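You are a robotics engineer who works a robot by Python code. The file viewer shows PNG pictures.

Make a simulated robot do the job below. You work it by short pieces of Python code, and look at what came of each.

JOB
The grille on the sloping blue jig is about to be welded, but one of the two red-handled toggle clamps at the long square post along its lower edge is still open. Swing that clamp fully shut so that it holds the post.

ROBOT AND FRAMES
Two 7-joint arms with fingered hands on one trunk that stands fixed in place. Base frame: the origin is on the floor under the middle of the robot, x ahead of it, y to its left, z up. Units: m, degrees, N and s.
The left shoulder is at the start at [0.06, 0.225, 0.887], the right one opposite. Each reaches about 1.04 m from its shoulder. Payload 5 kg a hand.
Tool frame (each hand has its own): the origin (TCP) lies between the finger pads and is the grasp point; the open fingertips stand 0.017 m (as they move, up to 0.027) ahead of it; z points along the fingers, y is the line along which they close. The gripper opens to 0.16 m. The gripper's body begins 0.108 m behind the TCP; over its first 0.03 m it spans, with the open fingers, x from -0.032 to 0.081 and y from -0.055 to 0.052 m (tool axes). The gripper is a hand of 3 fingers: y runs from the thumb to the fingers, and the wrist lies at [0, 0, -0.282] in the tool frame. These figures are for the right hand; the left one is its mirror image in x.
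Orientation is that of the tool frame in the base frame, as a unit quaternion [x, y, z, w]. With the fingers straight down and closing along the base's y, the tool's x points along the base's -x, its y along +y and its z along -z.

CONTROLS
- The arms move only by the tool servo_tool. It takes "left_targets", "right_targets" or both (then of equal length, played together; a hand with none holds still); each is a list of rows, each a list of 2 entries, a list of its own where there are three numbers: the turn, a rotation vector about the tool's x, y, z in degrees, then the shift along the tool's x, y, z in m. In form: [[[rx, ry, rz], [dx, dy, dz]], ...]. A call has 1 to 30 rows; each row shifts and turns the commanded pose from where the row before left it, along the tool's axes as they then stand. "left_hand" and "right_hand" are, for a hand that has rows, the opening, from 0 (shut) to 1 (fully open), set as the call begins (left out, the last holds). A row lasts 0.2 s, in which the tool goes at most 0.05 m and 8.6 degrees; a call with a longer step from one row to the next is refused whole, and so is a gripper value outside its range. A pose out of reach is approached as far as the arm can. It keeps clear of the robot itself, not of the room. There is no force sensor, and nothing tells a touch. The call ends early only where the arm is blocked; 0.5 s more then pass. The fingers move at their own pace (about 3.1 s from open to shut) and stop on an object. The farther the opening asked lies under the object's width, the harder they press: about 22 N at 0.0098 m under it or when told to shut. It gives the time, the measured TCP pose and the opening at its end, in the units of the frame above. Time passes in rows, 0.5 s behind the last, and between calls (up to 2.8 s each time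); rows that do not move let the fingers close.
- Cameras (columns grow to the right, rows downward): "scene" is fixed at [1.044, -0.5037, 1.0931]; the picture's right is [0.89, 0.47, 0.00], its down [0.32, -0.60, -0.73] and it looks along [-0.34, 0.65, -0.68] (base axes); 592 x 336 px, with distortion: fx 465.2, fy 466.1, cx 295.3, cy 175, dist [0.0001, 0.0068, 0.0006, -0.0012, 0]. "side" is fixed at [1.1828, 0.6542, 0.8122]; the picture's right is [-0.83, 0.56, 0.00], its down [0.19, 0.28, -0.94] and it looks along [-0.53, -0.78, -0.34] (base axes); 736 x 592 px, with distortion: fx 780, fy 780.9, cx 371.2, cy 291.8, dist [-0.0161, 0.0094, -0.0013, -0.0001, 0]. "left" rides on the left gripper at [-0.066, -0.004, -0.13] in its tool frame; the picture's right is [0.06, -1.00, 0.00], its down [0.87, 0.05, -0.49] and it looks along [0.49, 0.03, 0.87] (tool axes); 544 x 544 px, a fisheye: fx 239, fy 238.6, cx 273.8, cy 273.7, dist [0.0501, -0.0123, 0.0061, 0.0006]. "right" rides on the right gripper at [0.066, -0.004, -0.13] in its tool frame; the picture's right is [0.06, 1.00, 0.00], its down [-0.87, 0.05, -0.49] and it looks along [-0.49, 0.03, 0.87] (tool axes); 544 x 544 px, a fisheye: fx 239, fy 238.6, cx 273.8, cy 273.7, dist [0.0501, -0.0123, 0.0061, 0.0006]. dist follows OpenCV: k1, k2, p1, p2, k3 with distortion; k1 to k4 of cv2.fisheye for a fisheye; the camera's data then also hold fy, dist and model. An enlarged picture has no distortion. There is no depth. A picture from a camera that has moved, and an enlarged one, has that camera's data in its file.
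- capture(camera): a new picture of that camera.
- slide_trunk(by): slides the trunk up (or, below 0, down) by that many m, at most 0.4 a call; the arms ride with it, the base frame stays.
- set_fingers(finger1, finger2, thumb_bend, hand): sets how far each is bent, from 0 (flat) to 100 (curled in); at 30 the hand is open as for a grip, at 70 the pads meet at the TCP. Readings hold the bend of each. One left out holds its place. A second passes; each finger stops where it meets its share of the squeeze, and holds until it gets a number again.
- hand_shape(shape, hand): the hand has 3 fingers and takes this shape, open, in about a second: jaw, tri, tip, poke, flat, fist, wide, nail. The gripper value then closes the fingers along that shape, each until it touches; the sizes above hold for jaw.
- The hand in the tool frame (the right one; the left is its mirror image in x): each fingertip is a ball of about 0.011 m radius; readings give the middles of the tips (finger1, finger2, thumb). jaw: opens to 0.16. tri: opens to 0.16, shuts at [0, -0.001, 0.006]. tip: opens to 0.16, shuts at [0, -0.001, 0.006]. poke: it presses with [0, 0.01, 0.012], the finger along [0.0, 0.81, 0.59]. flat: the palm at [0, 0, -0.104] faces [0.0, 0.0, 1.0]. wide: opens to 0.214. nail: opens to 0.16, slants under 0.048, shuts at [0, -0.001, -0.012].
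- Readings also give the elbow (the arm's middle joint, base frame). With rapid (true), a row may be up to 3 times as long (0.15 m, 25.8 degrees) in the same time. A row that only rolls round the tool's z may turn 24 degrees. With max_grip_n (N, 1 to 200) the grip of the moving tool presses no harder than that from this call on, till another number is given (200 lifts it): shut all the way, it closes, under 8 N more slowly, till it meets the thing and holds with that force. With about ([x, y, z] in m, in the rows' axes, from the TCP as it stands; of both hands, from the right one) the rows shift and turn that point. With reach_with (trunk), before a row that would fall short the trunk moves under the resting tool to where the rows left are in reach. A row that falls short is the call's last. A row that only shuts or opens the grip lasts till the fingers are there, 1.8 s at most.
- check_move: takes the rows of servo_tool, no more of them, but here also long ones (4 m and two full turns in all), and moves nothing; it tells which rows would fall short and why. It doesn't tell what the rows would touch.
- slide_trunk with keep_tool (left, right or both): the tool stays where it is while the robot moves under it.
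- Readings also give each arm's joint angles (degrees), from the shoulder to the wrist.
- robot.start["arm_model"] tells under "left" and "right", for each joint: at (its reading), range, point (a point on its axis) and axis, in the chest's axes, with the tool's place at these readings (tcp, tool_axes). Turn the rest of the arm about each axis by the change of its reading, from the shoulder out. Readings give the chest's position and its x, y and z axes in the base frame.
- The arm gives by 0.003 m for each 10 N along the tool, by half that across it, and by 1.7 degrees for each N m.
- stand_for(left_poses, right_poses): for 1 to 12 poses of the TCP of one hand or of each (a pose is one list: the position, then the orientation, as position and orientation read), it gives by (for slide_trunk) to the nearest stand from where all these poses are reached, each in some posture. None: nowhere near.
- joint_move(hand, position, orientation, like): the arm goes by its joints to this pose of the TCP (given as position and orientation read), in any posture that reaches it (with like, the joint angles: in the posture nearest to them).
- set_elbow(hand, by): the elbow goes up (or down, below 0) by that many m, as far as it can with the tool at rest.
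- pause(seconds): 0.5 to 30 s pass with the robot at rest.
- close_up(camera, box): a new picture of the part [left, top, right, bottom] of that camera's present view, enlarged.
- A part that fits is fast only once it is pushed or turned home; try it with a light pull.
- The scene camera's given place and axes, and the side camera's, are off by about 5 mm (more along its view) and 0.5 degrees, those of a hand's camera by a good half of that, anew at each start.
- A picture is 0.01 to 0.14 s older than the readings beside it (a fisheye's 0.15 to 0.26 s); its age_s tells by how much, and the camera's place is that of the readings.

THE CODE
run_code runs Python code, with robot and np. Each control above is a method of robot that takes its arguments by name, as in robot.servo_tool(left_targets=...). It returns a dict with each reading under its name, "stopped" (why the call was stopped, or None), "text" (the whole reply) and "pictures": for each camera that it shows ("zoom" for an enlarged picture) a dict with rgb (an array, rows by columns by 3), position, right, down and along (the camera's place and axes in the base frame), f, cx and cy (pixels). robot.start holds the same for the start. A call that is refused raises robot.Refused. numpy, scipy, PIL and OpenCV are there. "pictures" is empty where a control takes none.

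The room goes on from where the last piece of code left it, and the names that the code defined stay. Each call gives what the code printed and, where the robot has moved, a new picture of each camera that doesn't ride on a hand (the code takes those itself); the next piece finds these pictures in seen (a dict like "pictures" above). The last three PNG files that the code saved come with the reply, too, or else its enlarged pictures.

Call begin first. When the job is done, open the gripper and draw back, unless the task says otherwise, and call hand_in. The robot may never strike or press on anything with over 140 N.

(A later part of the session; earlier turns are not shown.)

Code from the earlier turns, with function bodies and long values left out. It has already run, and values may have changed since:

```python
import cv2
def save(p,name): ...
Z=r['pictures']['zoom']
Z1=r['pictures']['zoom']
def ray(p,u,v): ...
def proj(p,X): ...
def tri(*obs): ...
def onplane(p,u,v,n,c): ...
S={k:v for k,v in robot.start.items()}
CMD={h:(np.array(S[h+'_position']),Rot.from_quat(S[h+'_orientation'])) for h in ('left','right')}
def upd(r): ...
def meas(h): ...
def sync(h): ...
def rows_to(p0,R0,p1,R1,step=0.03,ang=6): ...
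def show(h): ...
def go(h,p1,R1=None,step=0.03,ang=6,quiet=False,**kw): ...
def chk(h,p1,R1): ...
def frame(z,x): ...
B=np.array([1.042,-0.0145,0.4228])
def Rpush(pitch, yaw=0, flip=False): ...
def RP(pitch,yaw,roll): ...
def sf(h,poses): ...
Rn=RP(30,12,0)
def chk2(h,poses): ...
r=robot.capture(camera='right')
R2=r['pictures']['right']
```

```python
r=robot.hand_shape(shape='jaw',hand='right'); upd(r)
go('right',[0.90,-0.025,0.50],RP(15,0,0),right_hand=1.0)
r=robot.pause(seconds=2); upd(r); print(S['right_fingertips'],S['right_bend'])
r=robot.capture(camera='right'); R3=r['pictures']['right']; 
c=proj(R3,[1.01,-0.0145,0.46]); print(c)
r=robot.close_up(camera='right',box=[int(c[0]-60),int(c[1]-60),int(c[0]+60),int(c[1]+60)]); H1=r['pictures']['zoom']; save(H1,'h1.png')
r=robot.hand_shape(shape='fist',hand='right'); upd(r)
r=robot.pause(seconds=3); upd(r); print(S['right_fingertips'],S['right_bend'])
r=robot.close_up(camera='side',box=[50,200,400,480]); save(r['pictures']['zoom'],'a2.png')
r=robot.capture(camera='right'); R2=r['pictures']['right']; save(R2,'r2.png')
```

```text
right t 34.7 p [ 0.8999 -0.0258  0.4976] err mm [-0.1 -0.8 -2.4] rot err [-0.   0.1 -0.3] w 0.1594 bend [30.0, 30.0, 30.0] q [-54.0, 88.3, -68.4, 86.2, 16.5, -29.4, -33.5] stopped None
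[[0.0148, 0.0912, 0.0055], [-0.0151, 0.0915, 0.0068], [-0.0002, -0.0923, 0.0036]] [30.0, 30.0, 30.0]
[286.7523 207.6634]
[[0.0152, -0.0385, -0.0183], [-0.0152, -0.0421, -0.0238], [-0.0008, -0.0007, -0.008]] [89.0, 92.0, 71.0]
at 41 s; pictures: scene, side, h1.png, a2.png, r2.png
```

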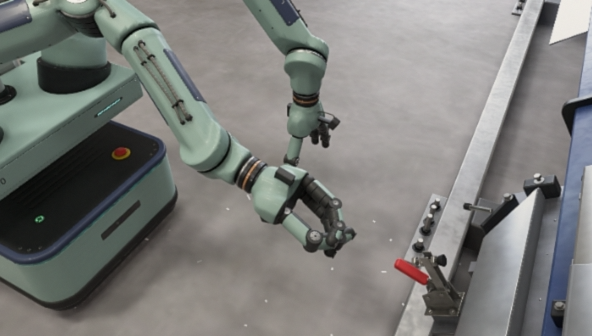

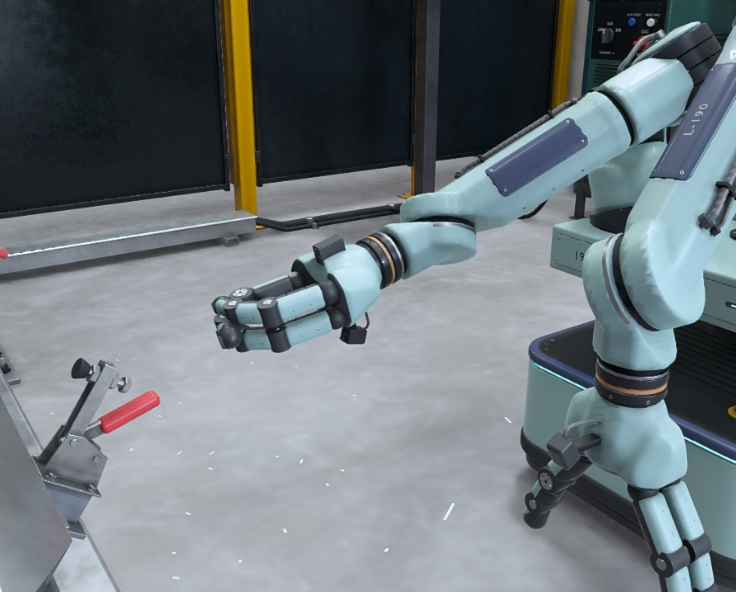

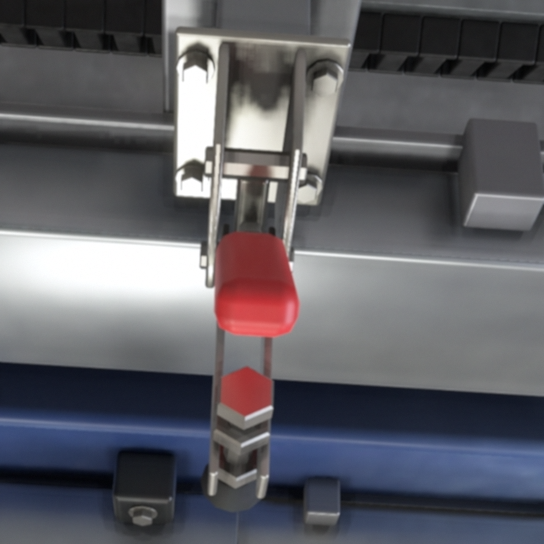

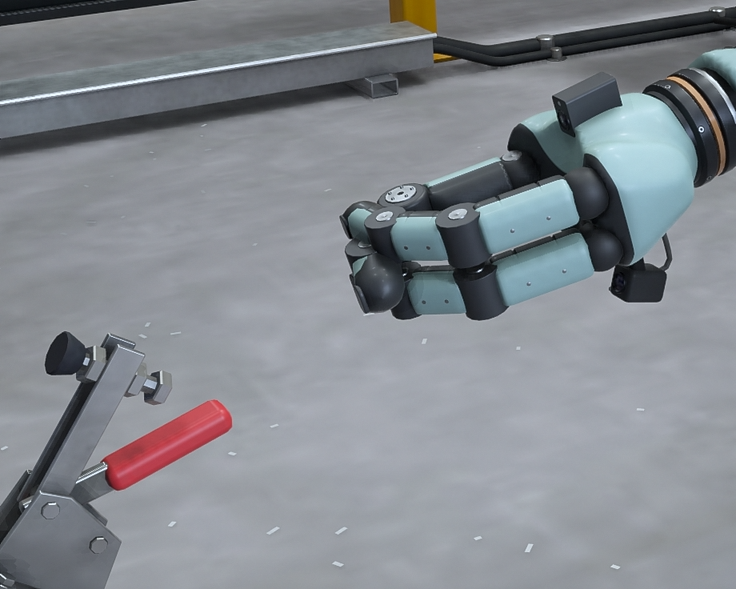

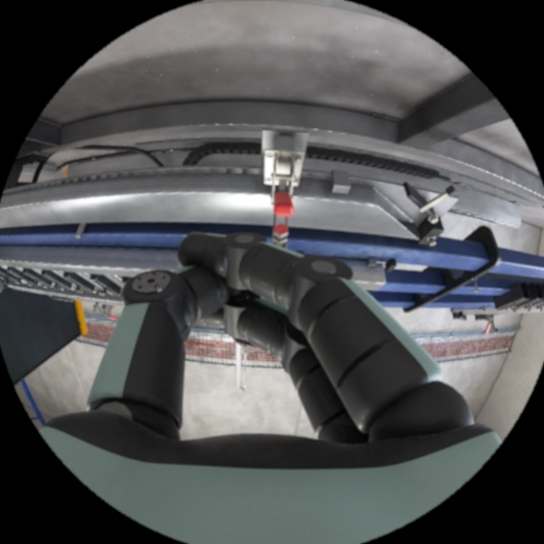

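```python
print('tip in H1',proj(H1,[0.9775,-0.0145,0.4622]),'bolt',proj(H1,[1.0025,-0.0145,0.4809]),'B',proj(H1,B),H1['f'],H1['position'])
print('tip',*tri((H1,257,308),(Z,420,169)),*tri((H1,257,308),(Z1,174,132)))
print('pinB on x plane',onplane(H1,257,165,[1,0,0],1.042),'bolt',onplane(H1,246,390,[1,0,0],1.0025),'tip',onplane(H1,257,308,[1,0,0],0.977))
r=robot.hand_shape(shape='jaw',hand='right'); upd(r)
r=robot.servo_tool(right_targets=[[[0,0,0],[0,0,0]]]*8,right_hand=1.0); upd(r); print(S['right_fingertips'],S['right_bend'])
r=robot.servo_tool(right_targets=[[[0,0,0],[0,0,0]]]*22,right_hand=0.0); upd(r); print(S['right_fingertips'],S['right_bend'])
go('right',[0.945,-0.0275,0.505],RP(15,0,0),step=0.015)
print(S['right_fingertips'])
def zooms(tag=''):
    global ZS,ZC,ZH
    ZS=robot.close_up(camera='side',box=[0,320,250,540])['pictures']['zoom']; save(ZS,'s%s.png'%tag)
    ZC=robot.close_up(camera='scene',box=[340,215,510,335])['pictures']['zoom']; save(ZC,'c%s.png'%tag)
    ZH=robot.close_up(camera='right',box=[200,130,380,310])['pictures']['zoom']; save(ZH,'h%s.png'%tag)
zooms()
def tips(h='right'):
    p,R=meas(h); return p+R.apply(np.array(S[h+'_fingertips']))
for t in tips(): print(t,proj(ZS,t),proj(ZC,t),proj(ZH,t))
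```

```text
tip in H1 [276.9344 305.8076] bolt [264.0079 384.8186] B [271.3932 163.4097] 958.5 [ 0.7572 -0.0299  0.4677]
tip [ 0.9763 -0.0183  0.4618] [0.0013 0.0013] [ 0.9762 -0.0177  0.4639] [0.0016 0.0016]
pinB on x plane [ 1.042  -0.0184  0.4234] bolt [ 1.0025 -0.0189  0.4824] tip [ 0.977  -0.0189  0.4629]
[[0.0145, -0.0249, -0.008], [-0.0149, -0.0267, -0.0089], [0.0001, -0.0013, 0.0087]] [83.0, 84.0, 34.0]
[[0.0152, -0.026, -0.0142], [-0.0146, -0.0272, -0.0155], [0.0002, 0.0028, 0.0027]] [85.0, 86.0, 86.0]
right t 54.9 p [ 0.9444 -0.0289  0.5036] err mm [-0.6 -1.4 -1.4] rot err [-0.   0.1 -0.3] w 0.0 bend [85.0, 86.0, 86.0] q [-48.3, 88.8, -68.9, 75.4, 13.5, -23.2, -35.3] stopped None
[[0.0152, -0.026, -0.0142], [-0.0146, -0.0272, -0.0155], [0.0002, 0.0028, 0.0027]]
[ 0.9266 -0.0548  0.4926] [523.5251  57.1215] [117.813  118.2957] [104.0119 377.4114]
[ 0.9331 -0.056   0.5218] [499.7233 -10.8626] [133.1042  92.1245] [101.424  499.5089]
[ 0.947  -0.0261  0.5027] [498.1105  70.531 ] [171.4144  85.0764] [235.5491 413.5611]
at 56 s; pictures: scene, side, s.png, c.png, h.png
```

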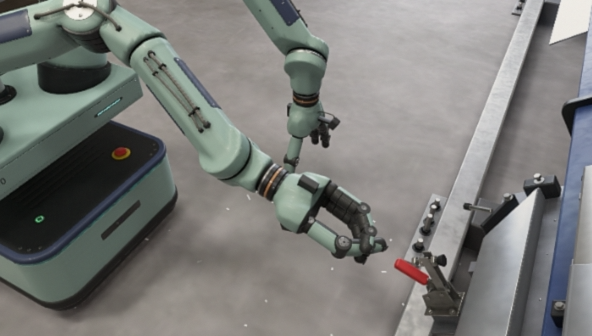

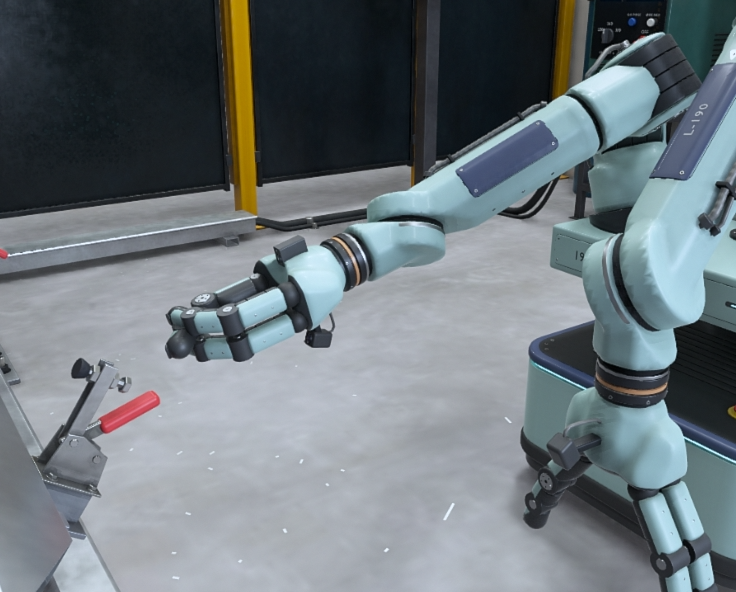

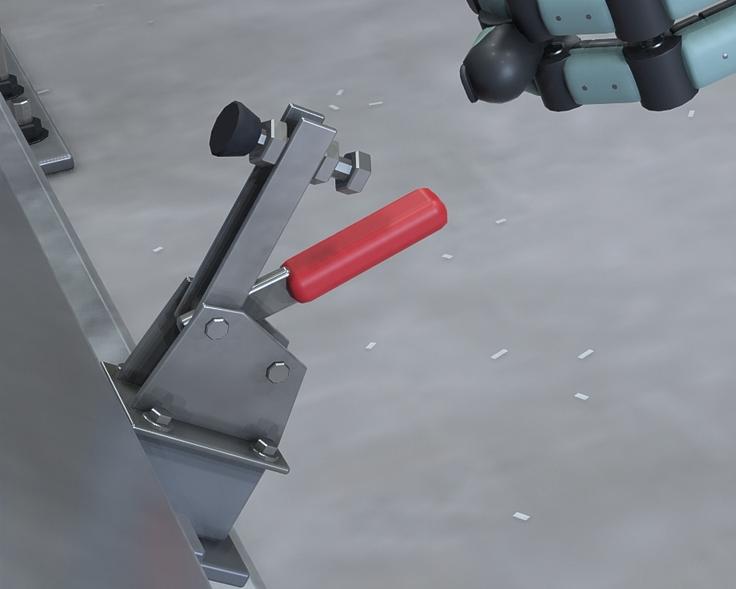

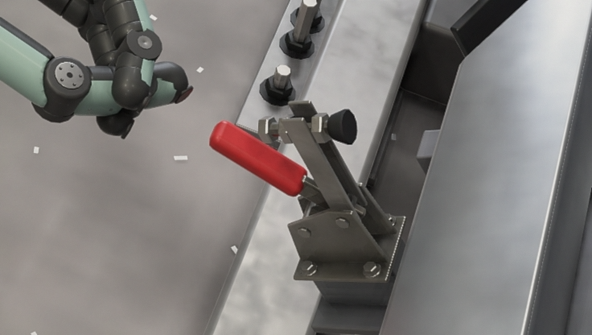

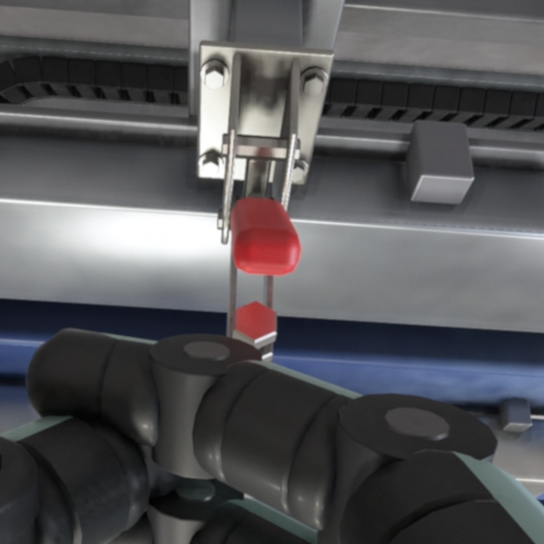

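```python
go('right',[0.90,-0.0275,0.505],step=0.015)
for i in range(3):
    r=robot.servo_tool(right_targets=[[[0,0,0],[0,0,0]]]*15,right_hand=1.0); upd(r); print(S['right_fingertips'],S['right_bend'],S['right_width'])
    if S['right_width']>0.155 and max(S['right_bend'])<33: break
```

```text
right t 58.9 p [ 0.8984 -0.0285  0.5035] err mm [-1.6 -1.  -1.5] rot err [-0.   0.1 -0.3] w 0.0 bend [85.0, 86.0, 86.0] q [-54.2, 87.5, -68.4, 86.8, 16.1, -29.7, -33.7] stopped None
[[0.0154, -0.0238, -0.0082], [-0.0148, -0.024, -0.0094], [0.0011, 0.0005, 0.0094]] [83.0, 83.0, 34.0] 0.0
[[0.0154, -0.0238, -0.0082], [-0.0148, -0.024, -0.0094], [-0.0009, 0.0005, 0.0077]] [83.0, 83.0, 34.0] 0.0
[[0.0146, -0.0228, -0.0063], [-0.0148, -0.024, -0.0094], [-0.0008, 0.0002, 0.0096]] [83.0, 83.0, 34.0] 0.0
at 75 s; pictures: scene, side
```

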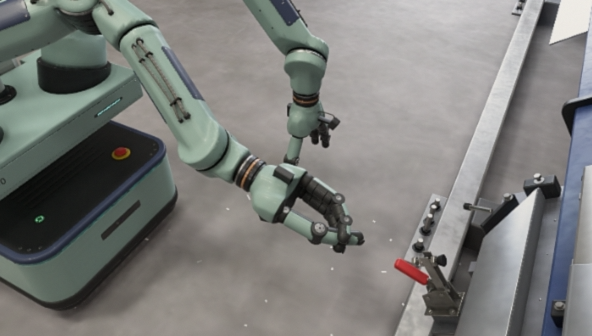

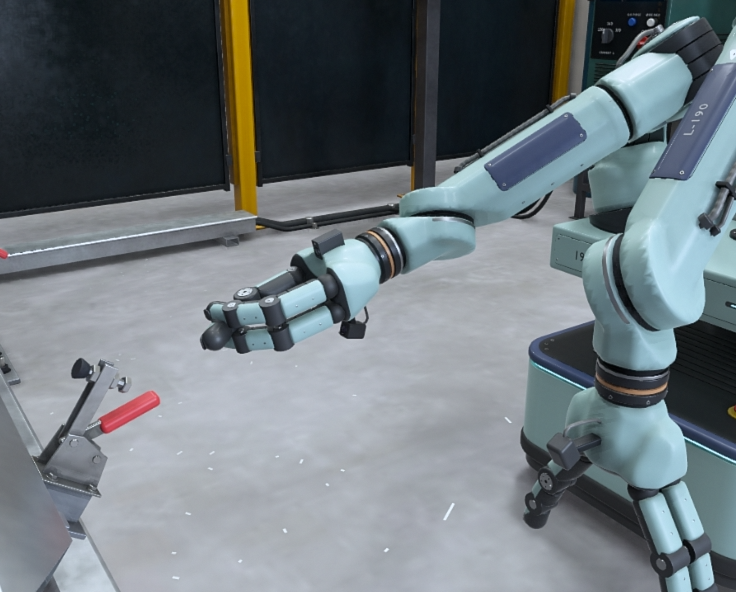

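```python
save(robot.close_up(camera='right',box=[130,190,400,420])['pictures']['zoom'],'h0.png')
for i in range(3):
    r=robot.set_fingers(finger1=100,finger2=100,thumb_bend=0,hand='right'); upd(r); print(S['right_fingertips'],S['right_bend'],S['right_width'],r['stopped'])
r=robot.pause(seconds=2); upd(r); print(S['right_fingertips'],S['right_bend'],S['right_width'])
save(robot.close_up(camera='right',box=[130,190,400,420])['pictures']['zoom'],'h1.png')
save(robot.close_up(camera='scene',box=[270,160,410,280])['pictures']['zoom'],'c1.png')
```

```text
[[0.0152, -0.024, -0.0149], [-0.0149, -0.0248, -0.0166], [-0.0001, 0.0056, 0.0063]] [85.0, 86.0, 35.0] 0.0234 None
[[0.015, -0.0229, -0.0162], [-0.0152, -0.0232, -0.0179], [0.0003, 0.0064, 0.0053]] [85.0, 86.0, 35.0] 0.024 None
[[0.015, -0.0229, -0.0162], [-0.0152, -0.0232, -0.0179], [-0.0011, 0.0071, 0.0049]] [85.0, 86.0, 92.0] 0.024 None
[[0.015, -0.0229, -0.0162], [-0.0152, -0.0232, -0.0179], [0.0008, 0.0071, 0.0039]] [85.0, 86.0, 92.0] 0.024
at 82 s; pictures: scene, side, h0.png, h1.png, c1.png
```

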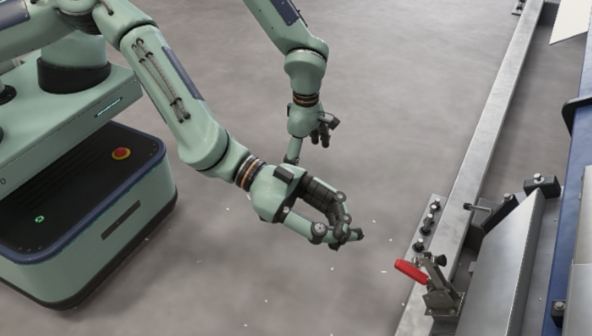

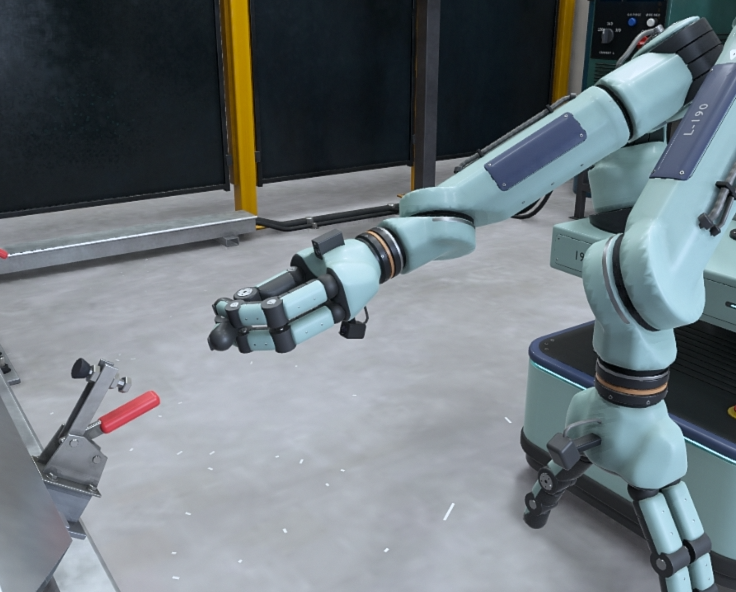

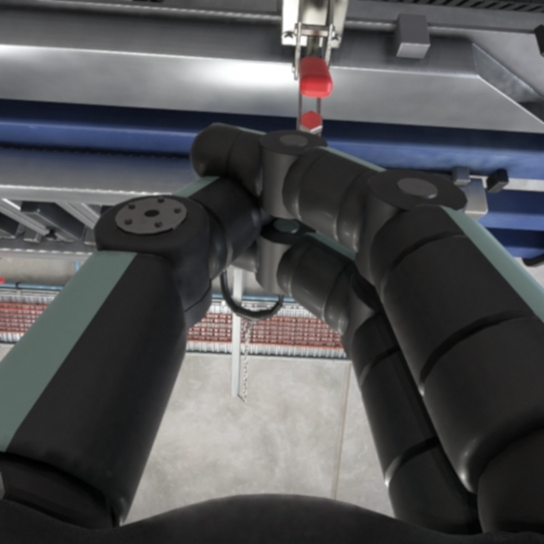

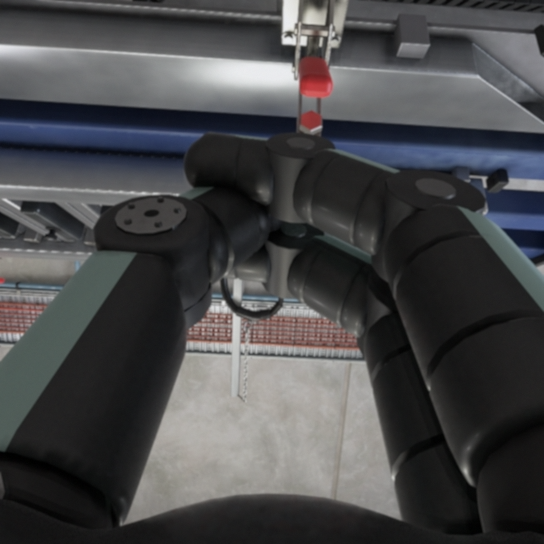

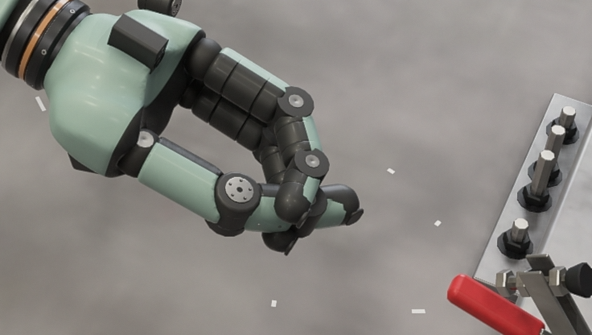

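```python
def fs(): print(S['right_shape'],S['right_fingertips'],S['right_bend'],S['right_width'],S['stopped'])
for sh in ('flat','wide'):
    r=robot.hand_shape(shape=sh,hand='right'); upd(r); fs()
    r=robot.pause(seconds=3); upd(r); fs()
    if S['right_fingertips'][0][1]>0.02: break
save(robot.close_up(camera='scene',box=[270,160,410,280])['pictures']['zoom'],'c1.png')
```

```text
flat [[0.0155, -0.0019, 0.013], [-0.016, -0.0033, 0.0122], [-0.0003, 0.0129, 0.007]] [71.0, 72.0, 19.0] 0.1524 None
flat [[0.0151, -0.0016, 0.0142], [-0.0151, -0.0002, 0.0136], [0.0002, 0.0153, 0.0082]] [71.0, 71.0, 19.0] 0.1524 None
wide [[0.0152, 0.0071, 0.0085], [-0.0144, 0.0075, 0.009], [-0.0002, 0.0175, -0.0002]] [70.0, 70.0, 33.0] 0.0001 None
wide [[0.0153, 0.0072, 0.0082], [-0.0156, 0.0076, 0.0066], [-0.0002, 0.0175, -0.0002]] [70.0, 70.0, 34.0] 0.0001 None
at 90 s; pictures: scene, side, c1.png
```

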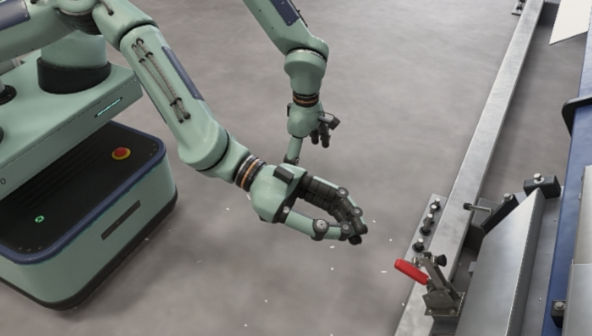

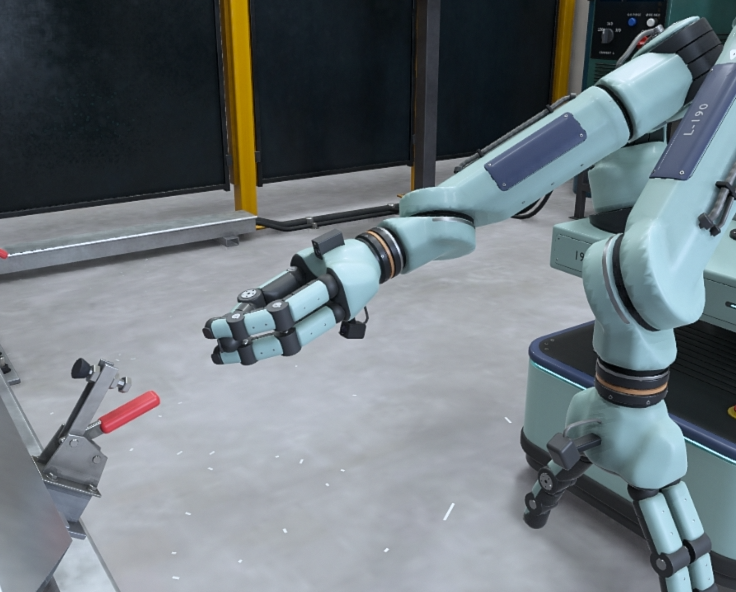

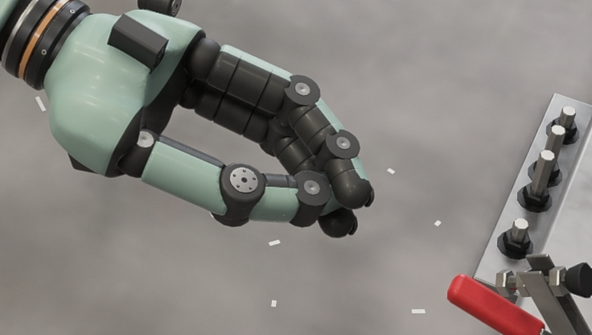

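```python
r=robot.set_fingers(finger1=0,finger2=0,hand='right'); upd(r); fs()
r=robot.pause(seconds=3); upd(r); fs()
if S['right_fingertips'][0][1]<0.03:
    r=robot.set_fingers(finger1=0,finger2=0,thumb_bend=100,hand='right'); upd(r); fs()
    r=robot.pause(seconds=3); upd(r); fs()
save(robot.close_up(camera='scene',box=[270,160,410,280])['pictures']['zoom'],'c1.png')
```

```text
fingers [[0.0157, -0.0104, 0.0031], [-0.0152, -0.0106, 0.0032], [-0.0002, -0.0015, 0.0024]] [76.0, 76.0, 83.0] 0.0025 None
fingers [[0.0147, -0.0195, 0.0037], [-0.0151, -0.0193, 0.0033], [0.0003, -0.0121, 0.004]] [78.0, 78.0, 71.0] 0.0019 None
fingers [[0.0148, -0.0048, 0.0089], [-0.0144, -0.0048, 0.0098], [0.0, 0.006, 0.0022]] [74.0, 73.0, 94.0] 0.0047 None
fingers [[0.0149, -0.0037, 0.0092], [-0.0151, -0.0036, 0.0091], [0.0001, 0.0077, 0.0029]] [73.0, 73.0, 98.0] 0.0044 None
at 101 s; pictures: scene, side, c1.png
```

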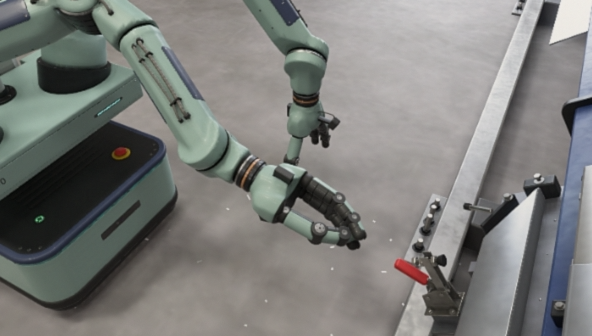

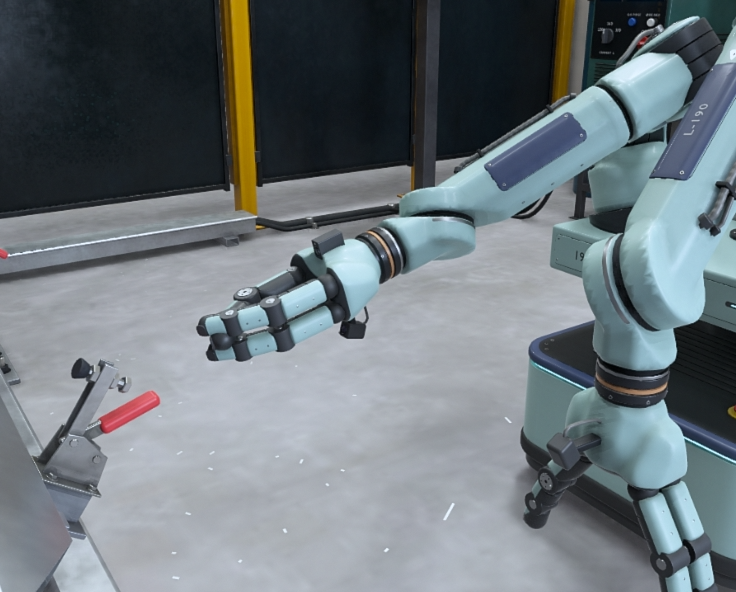

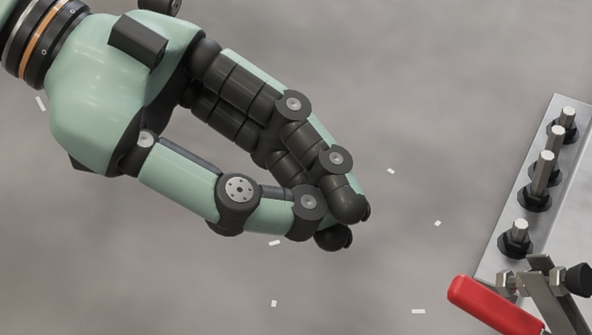

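```python
def rel():
    t=np.array(S['right_fingertips']); return t[2,1:]-t[:2,1:].mean(0), t[2,1:]
free=False
for sh in ('flat','wide','nail','tip','flat','tri','wide','poke','flat','jaw'):
    r=robot.hand_shape(shape=sh,hand='right'); upd(r); a=rel()
    r=robot.pause(seconds=2); upd(r); print(sh,a,rel(),S['right_bend'])
    if rel()[0][0]<-0.04: free=True; break
print(free)
save(robot.close_up(camera='scene',box=[270,160,410,280])['pictures']['zoom'],'c1.png')
```

```text
flat (array([ 0.0089, -0.0086]), array([0.0169, 0.0069])) (array([ 0.0089, -0.0086]), array([0.0169, 0.0069])) [66.0, 66.0, 19.0]
wide (array([-0.225 ,  0.0005]), array([-0.1109, -0.0077])) (array([-0.2369, -0.0044]), array([-0.1192, -0.0153])) [8.0, 9.0, 0.0]
True
at 107 s; pictures: scene, side, c1.png
```

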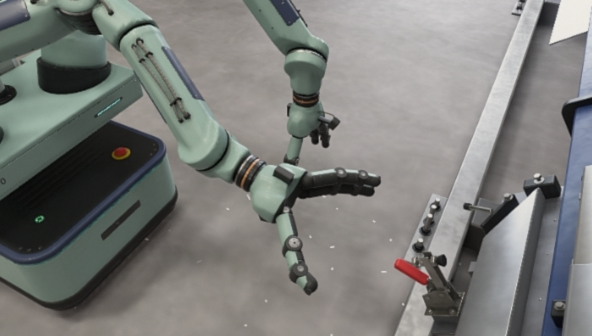

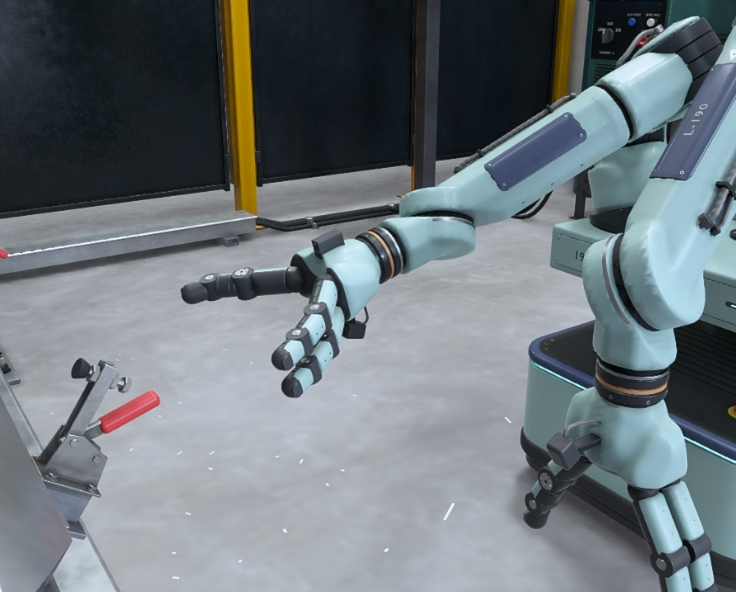

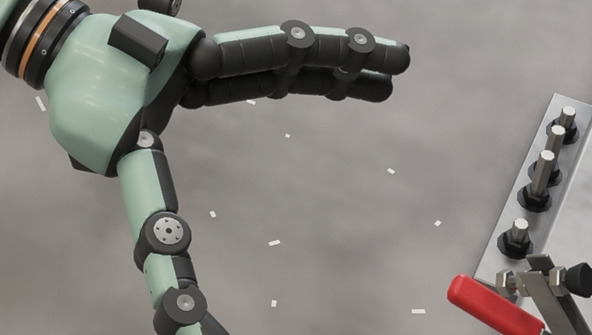

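```python
r=robot.hand_shape(shape='jaw',hand='right'); upd(r)
r=robot.pause(seconds=1); upd(r); fs()
r=robot.servo_tool(right_targets=[[[0,0,0],[0,0,0]]]*22,right_hand=0.03); upd(r); fs()
TIP=np.array(S['right_fingertips'][0]); 
YC=-0.0150
def dn(th):
    a=np.radians(162.8+th); d=np.array([np.cos(a),0,np.sin(a)]); n=np.array([np.sin(a),0,-np.cos(a)]); return d,n
def ballpos(th,dd,nn):
    d,n=dn(th); p=B+dd*d+nn*n; p[1]=YC; return p
def goball(pb,R,**kw):
    return go('right',np.array(pb)-R.apply(TIP),R,**kw)
print(dn(0),ballpos(0,0.072,0.0355))
goball(ballpos(0,0.085,0.052),RP(15,0,0),step=0.012)
zooms()
for t in tips(): print(t,proj(ZS,t),proj(ZC,t),proj(ZH,t))
```

```text
jaw [[0.0147, 0.0903, 0.006], [-0.0153, 0.0902, 0.0067], [0.0002, -0.0918, 0.0047]] [30.0, 30.0, 30.0] 0.1594 None
jaw [[0.0154, 0.0127, 0.0071], [-0.0146, 0.0129, 0.0065], [-0.0003, -0.014, 0.0052]] [69.0, 69.0, 69.0] 0.0048 None
(array([-0.9553,  0.    ,  0.2957]), array([0.2957, 0.    , 0.9553])) [ 0.9837 -0.015   0.478 ]
right t 117.9 p [ 0.9731 -0.0279  0.5123] err mm [-0.2 -0.2 -2. ] rot err [-0.2  0.1 -0.3] w 0.0048 bend [69.0, 69.0, 69.0] q [-44.2, 88.8, -68.8, 67.1, 10.9, -18.0, -36.8] stopped None
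[ 0.976  -0.0153  0.4955] [432.9079 117.9851] [224.2596  98.3155] [284.2894 342.8839]
[ 0.9832 -0.015   0.5247] [405.0068  47.4638] [244.872   70.3869] [272.1649 453.3845]
[ 0.9781 -0.0419  0.5113] [397.6429  53.8294] [216.8316 116.1981] [169.4539 400.0826]
at 118 s; pictures: scene, side, s.png, c.png, h.png
```

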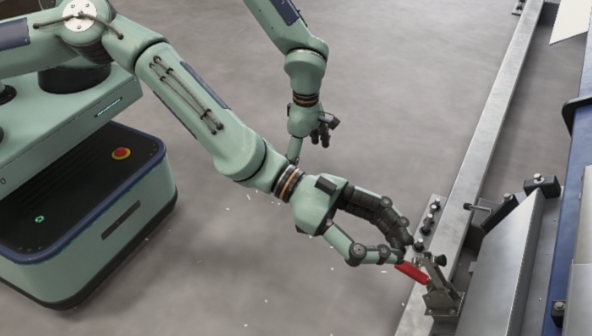

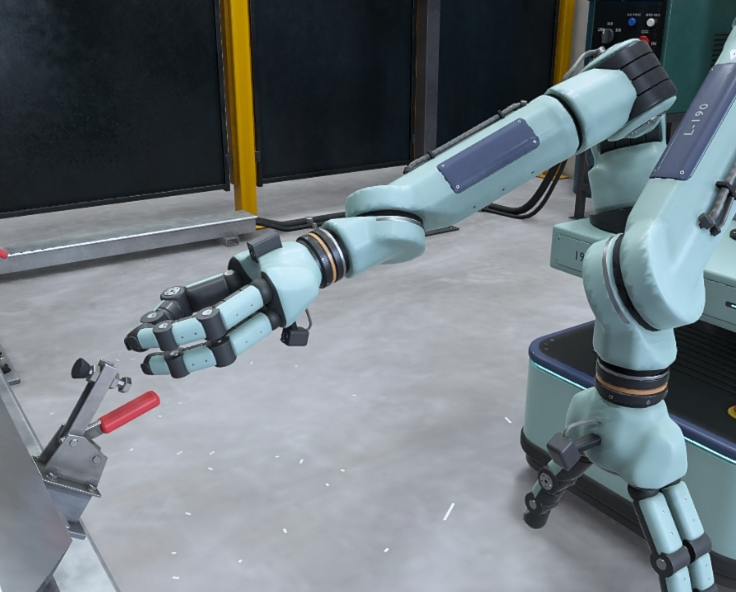

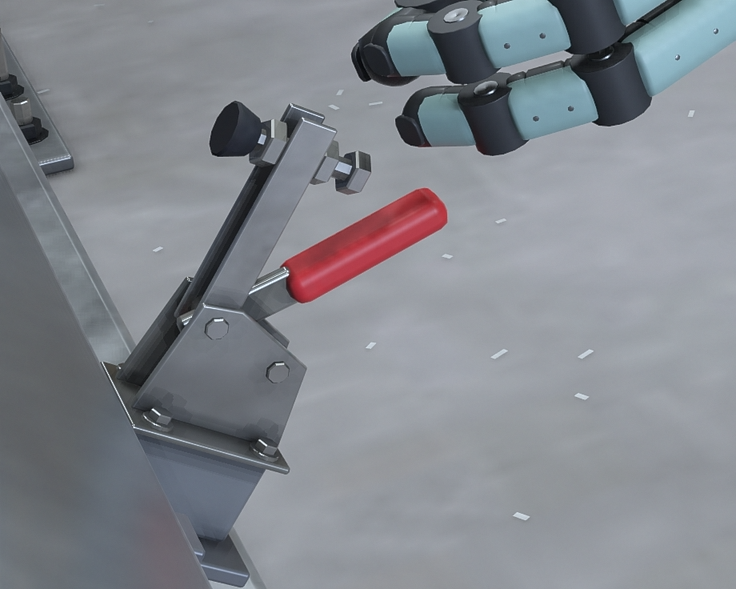

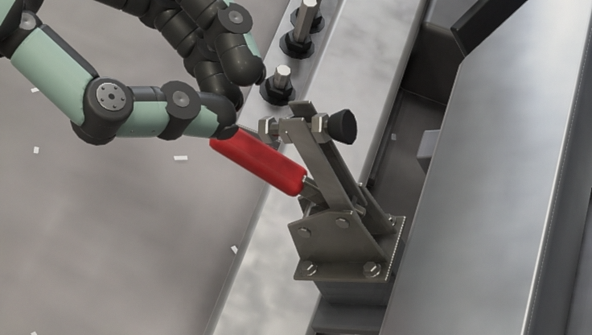

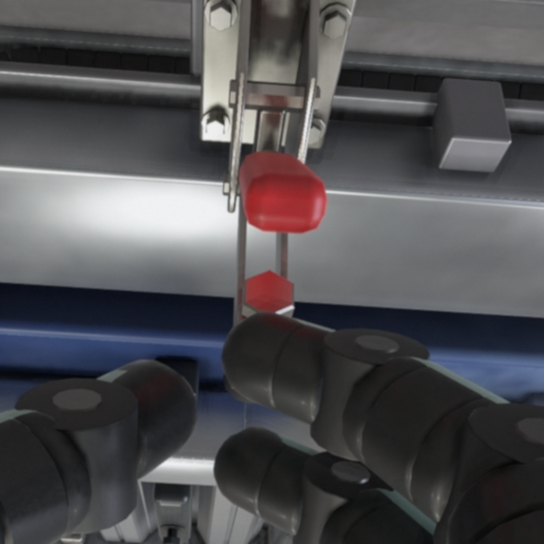

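```python
def path(pts,per=1,**kw):
    p0,R0=CMD['right']; rows=[]
    for pb,R in pts:
        p=np.array(pb)-R.apply(TIP); rows+=rows_to(p0,R0,p,R,kw.get('step',0.004),2); p0,R0=p,R
    assert len(rows)<=30,len(rows)
    r=robot.servo_tool(right_targets=rows); upd(r)
    if r['stopped']: print('STOPPED',r['text'])
    CMD['right']=(p0,R0); show('right'); print(S['right_fingertips'])
    t=tips()[0]-B; print('ball',tips()[0],'radius',np.hypot(t[0],t[2]),'ang',np.degrees(np.arctan2(t[2],t[0]))%360)
R15=RP(15,0,0)
path([(ballpos(0,0.072,0.040),R15),(ballpos(2,0.071,0.0355),R15),(ballpos(6,0.070,0.0355),R15),(ballpos(10,0.068,0.0355),R15),(ballpos(14,0.066,0.0355),R15),(ballpos(18,0.064,0.0355),R15)],step=0.003)
zooms()
```

```text
right t 121.6 p [ 0.9744 -0.0282  0.4744] err mm [-0.2 -0.5  0.3] rot err [-0.   0.1 -0.3] w 0.0049 bend [69.0, 69.0, 69.0] q [-43.2, 93.7, -70.6, 65.7, 15.4, -19.5, -35.8] stopped None
[[0.0154, 0.0127, 0.0071], [-0.0146, 0.0129, 0.0065], [-0.0003, -0.014, 0.0052]]
ball [ 0.9773 -0.0155  0.4577] radius 0.07349045328252671 ang 151.67251639993714
at 122 s; pictures: scene, side, s.png, c.png, h.png
```

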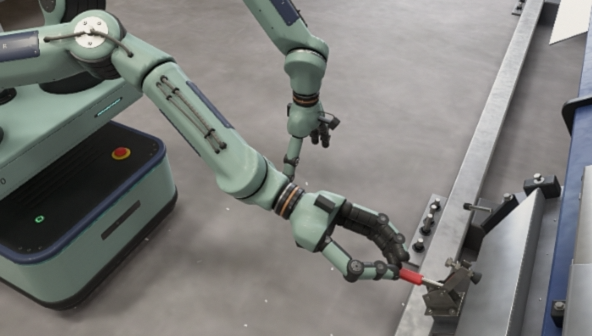

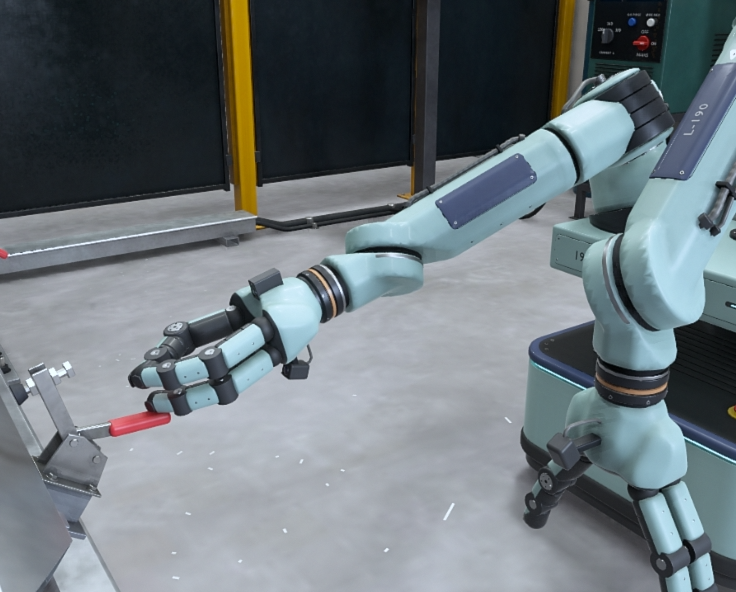

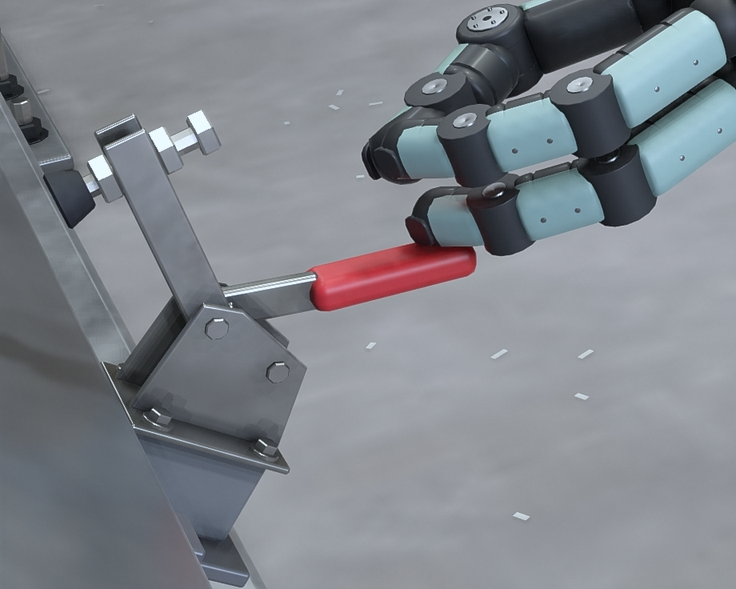

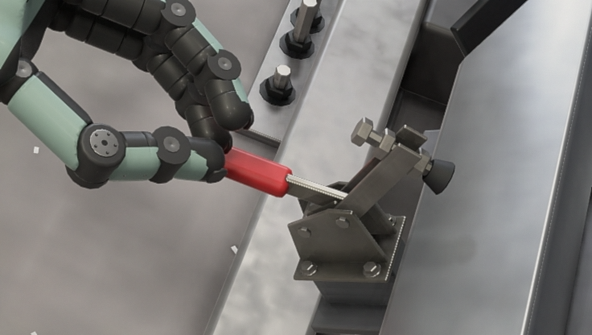

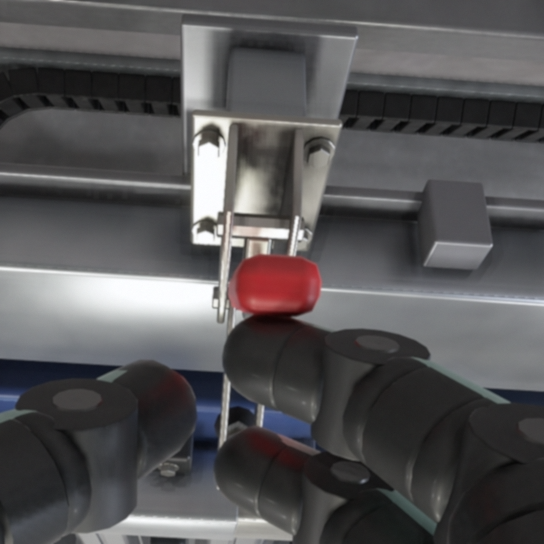

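```python
def hm(z,a,b):
    t=onplane(z,*a,[0,1,0],-0.0145); h=onplane(z,*b,[0,1,0],-0.0145); v=t-h
    ang=np.degrees(np.arctan2(v[2],v[0]))%360; d,n=dn(ang-162.8)
    print('tip',t,'base',h,'ang',ang,'tip d,n',(t-B)@d,(t-B)@n)
hm(ZS,(470,260),(314,289))
path([(ballpos(th,0.064,0.0355),RP(15+(th-18)*0.4,0,0)) for th in np.arange(20,41,2)],step=0.004)
zooms()
```

```text
tip [ 0.9681 -0.0145  0.4363] base [ 1.0244 -0.0145  0.4424] ang 186.2094328900963 tip d,n 0.07203930197948615 0.021427169448843188
right t 124.3 p [ 0.9673 -0.0286  0.4471] err mm [-1.7 -0.9 -0.6] rot err [-0.2 -0.2 -0.4] w 0.0042 bend [69.0, 69.0, 69.0] q [-39.8, 87.4, -60.3, 63.4, 2.0, -11.3, -39.1] stopped None
[[0.0154, 0.0127, 0.0071], [-0.0146, 0.0129, 0.0065], [-0.0003, -0.014, 0.0052]]
ball [ 0.9677 -0.016   0.4301] radius 0.07462602546913027 ang 174.37867916918083
at 124 s; pictures: scene, side, s.png, c.png, h.png
```

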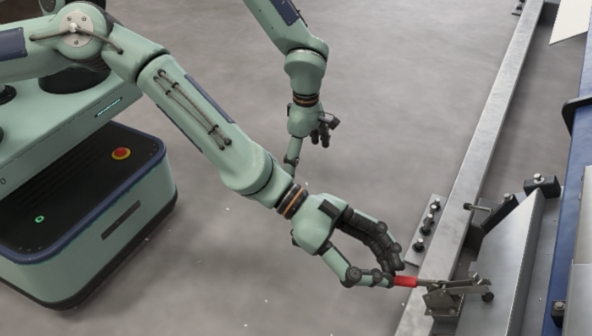

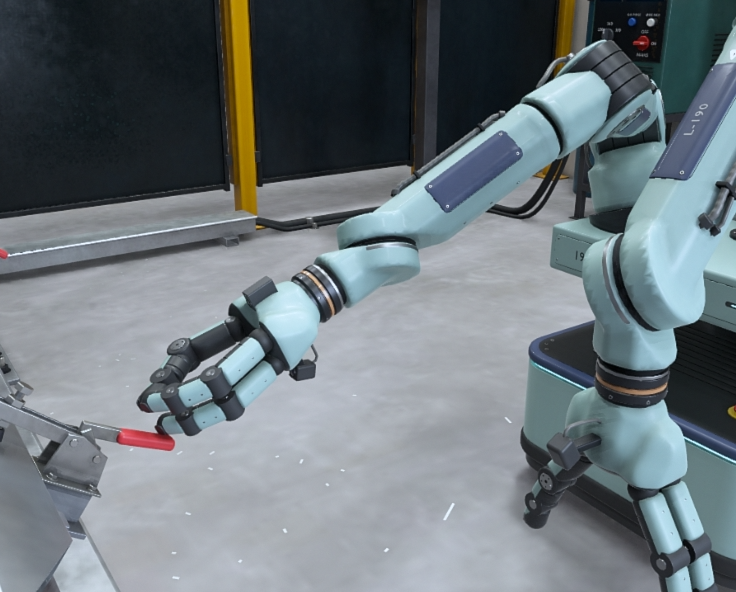

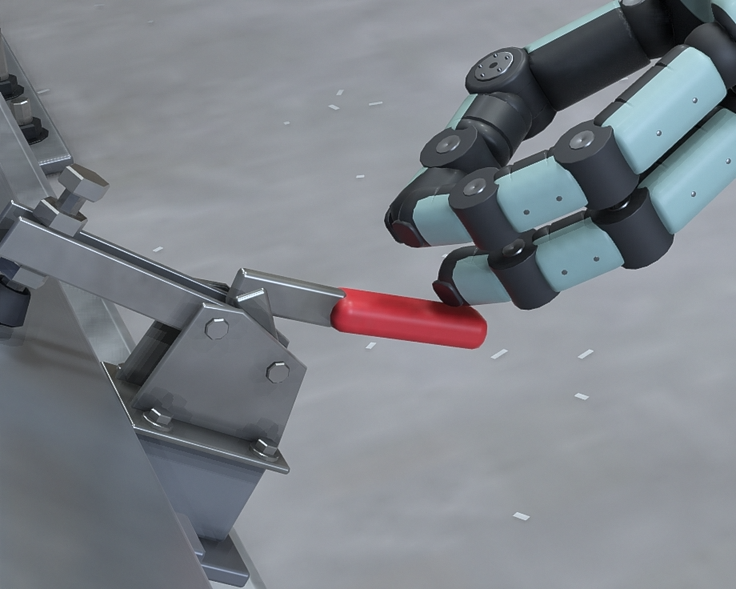

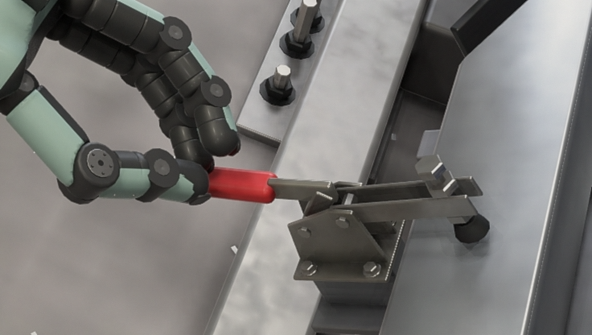

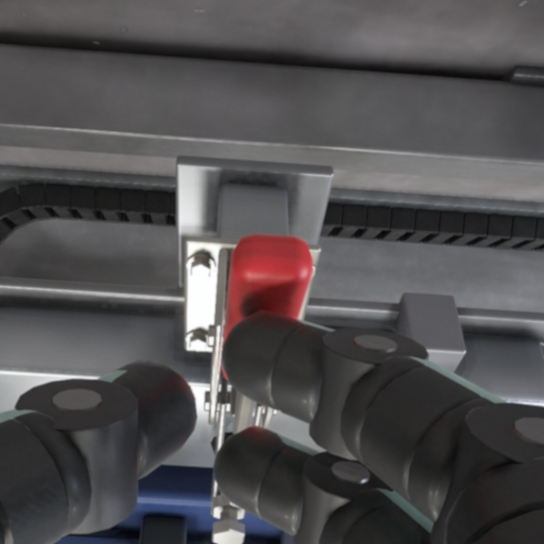

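```python
def hang():
    z=robot.close_up(camera='side',box=[60,385,200,497])['pictures']['zoom']
    im=z['rgb'].astype(int); m=((im[...,0]>1.6*im[...,1])&(im[...,0]>110)).astype(np.uint8)
    n,l,st,_=cv2.connectedComponentsWithStats(m); k=1+np.argmax(st[1:,4]); v,u=np.nonzero(l==k)
    P=np.array([onplane(z,a,b,[0,1,0],-0.0145) for a,b in zip(u[::7],v[::7])])[:,[0,2]]
    c=P.mean(0); w,V=np.linalg.eigh(np.cov((P-c).T)); e=V[:,1]*(-np.sign(V[0,1]))
    print('   handle centre',c,'axis',round(np.degrees(np.arctan2(e[1],e[0]))%360,1),'tip',c+e*((P-c)@e).max())
    return z
hang()
Rp=RP(25,0,0)
for th in (44,48,52):
    path([(ballpos(t,0.064,0.0355),Rp) for t in np.linspace(th-3,th,4)]); z=hang()
zooms()
```

```text
handle centre [0.9936 0.4196] axis 210.2 tip [0.9652 0.4031]
right t 125.4 p [ 0.9677 -0.0302  0.4401] err mm [-1.2 -2.5 -2.5] rot err [-0.4  0.2 -0.4] w 0.0042 bend [69.0, 69.0, 69.0] q [-38.8, 86.6, -58.3, 62.2, -0.4, -9.2, -40.1] stopped None
[[0.0147, 0.0124, 0.0075], [-0.0146, 0.0129, 0.0065], [-0.0003, -0.014, 0.0052]]
ball [ 0.9683 -0.0179  0.4235] radius 0.0736786173218691 ang 179.44389125819683
   handle centre [0.9935 0.4105] axis 218.5 tip [0.9687 0.3907]
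right t 126.7 p [ 0.9675 -0.0296  0.4361] err mm [-1.4 -1.9 -1.4] rot err [-0.5  0.2 -0.6] w 0.0042 bend [69.0, 69.0, 69.0] q [-38.8, 87.1, -58.6, 62.4, 0.1, -9.6, -39.8] stopped None
[[0.0147, 0.0124, 0.0075], [-0.0146, 0.0129, 0.0065], [-0.0003, -0.014, 0.0052]]
ball [ 0.9682 -0.0173  0.4195] radius 0.07391450883522488 ang 182.55302674064365
   handle centre [0.9941 0.4107] axis 219.4 tip [0.969 0.39 ]
right t 127.6 p [ 0.9674 -0.0288  0.4331] err mm [-1.9 -1.1  0.7] rot err [-0.2  0.2 -0.3] w 0.0043 bend [69.0, 69.0, 69.0] q [-38.8, 87.6, -58.8, 62.2, 0.5, -9.9, -39.6] stopped None
[[0.015, 0.0121, 0.0055], [-0.0146, 0.0129, 0.0065], [-0.0003, -0.014, 0.0052]]
ball [ 0.9661 -0.0168  0.4171] radius 0.0761515492818103 ang 184.26495948865863
   handle centre [0.9942 0.4107] axis 219.7 tip [0.9691 0.3899]
at 128 s; pictures: scene, side, s.png, c.png, h.png
```

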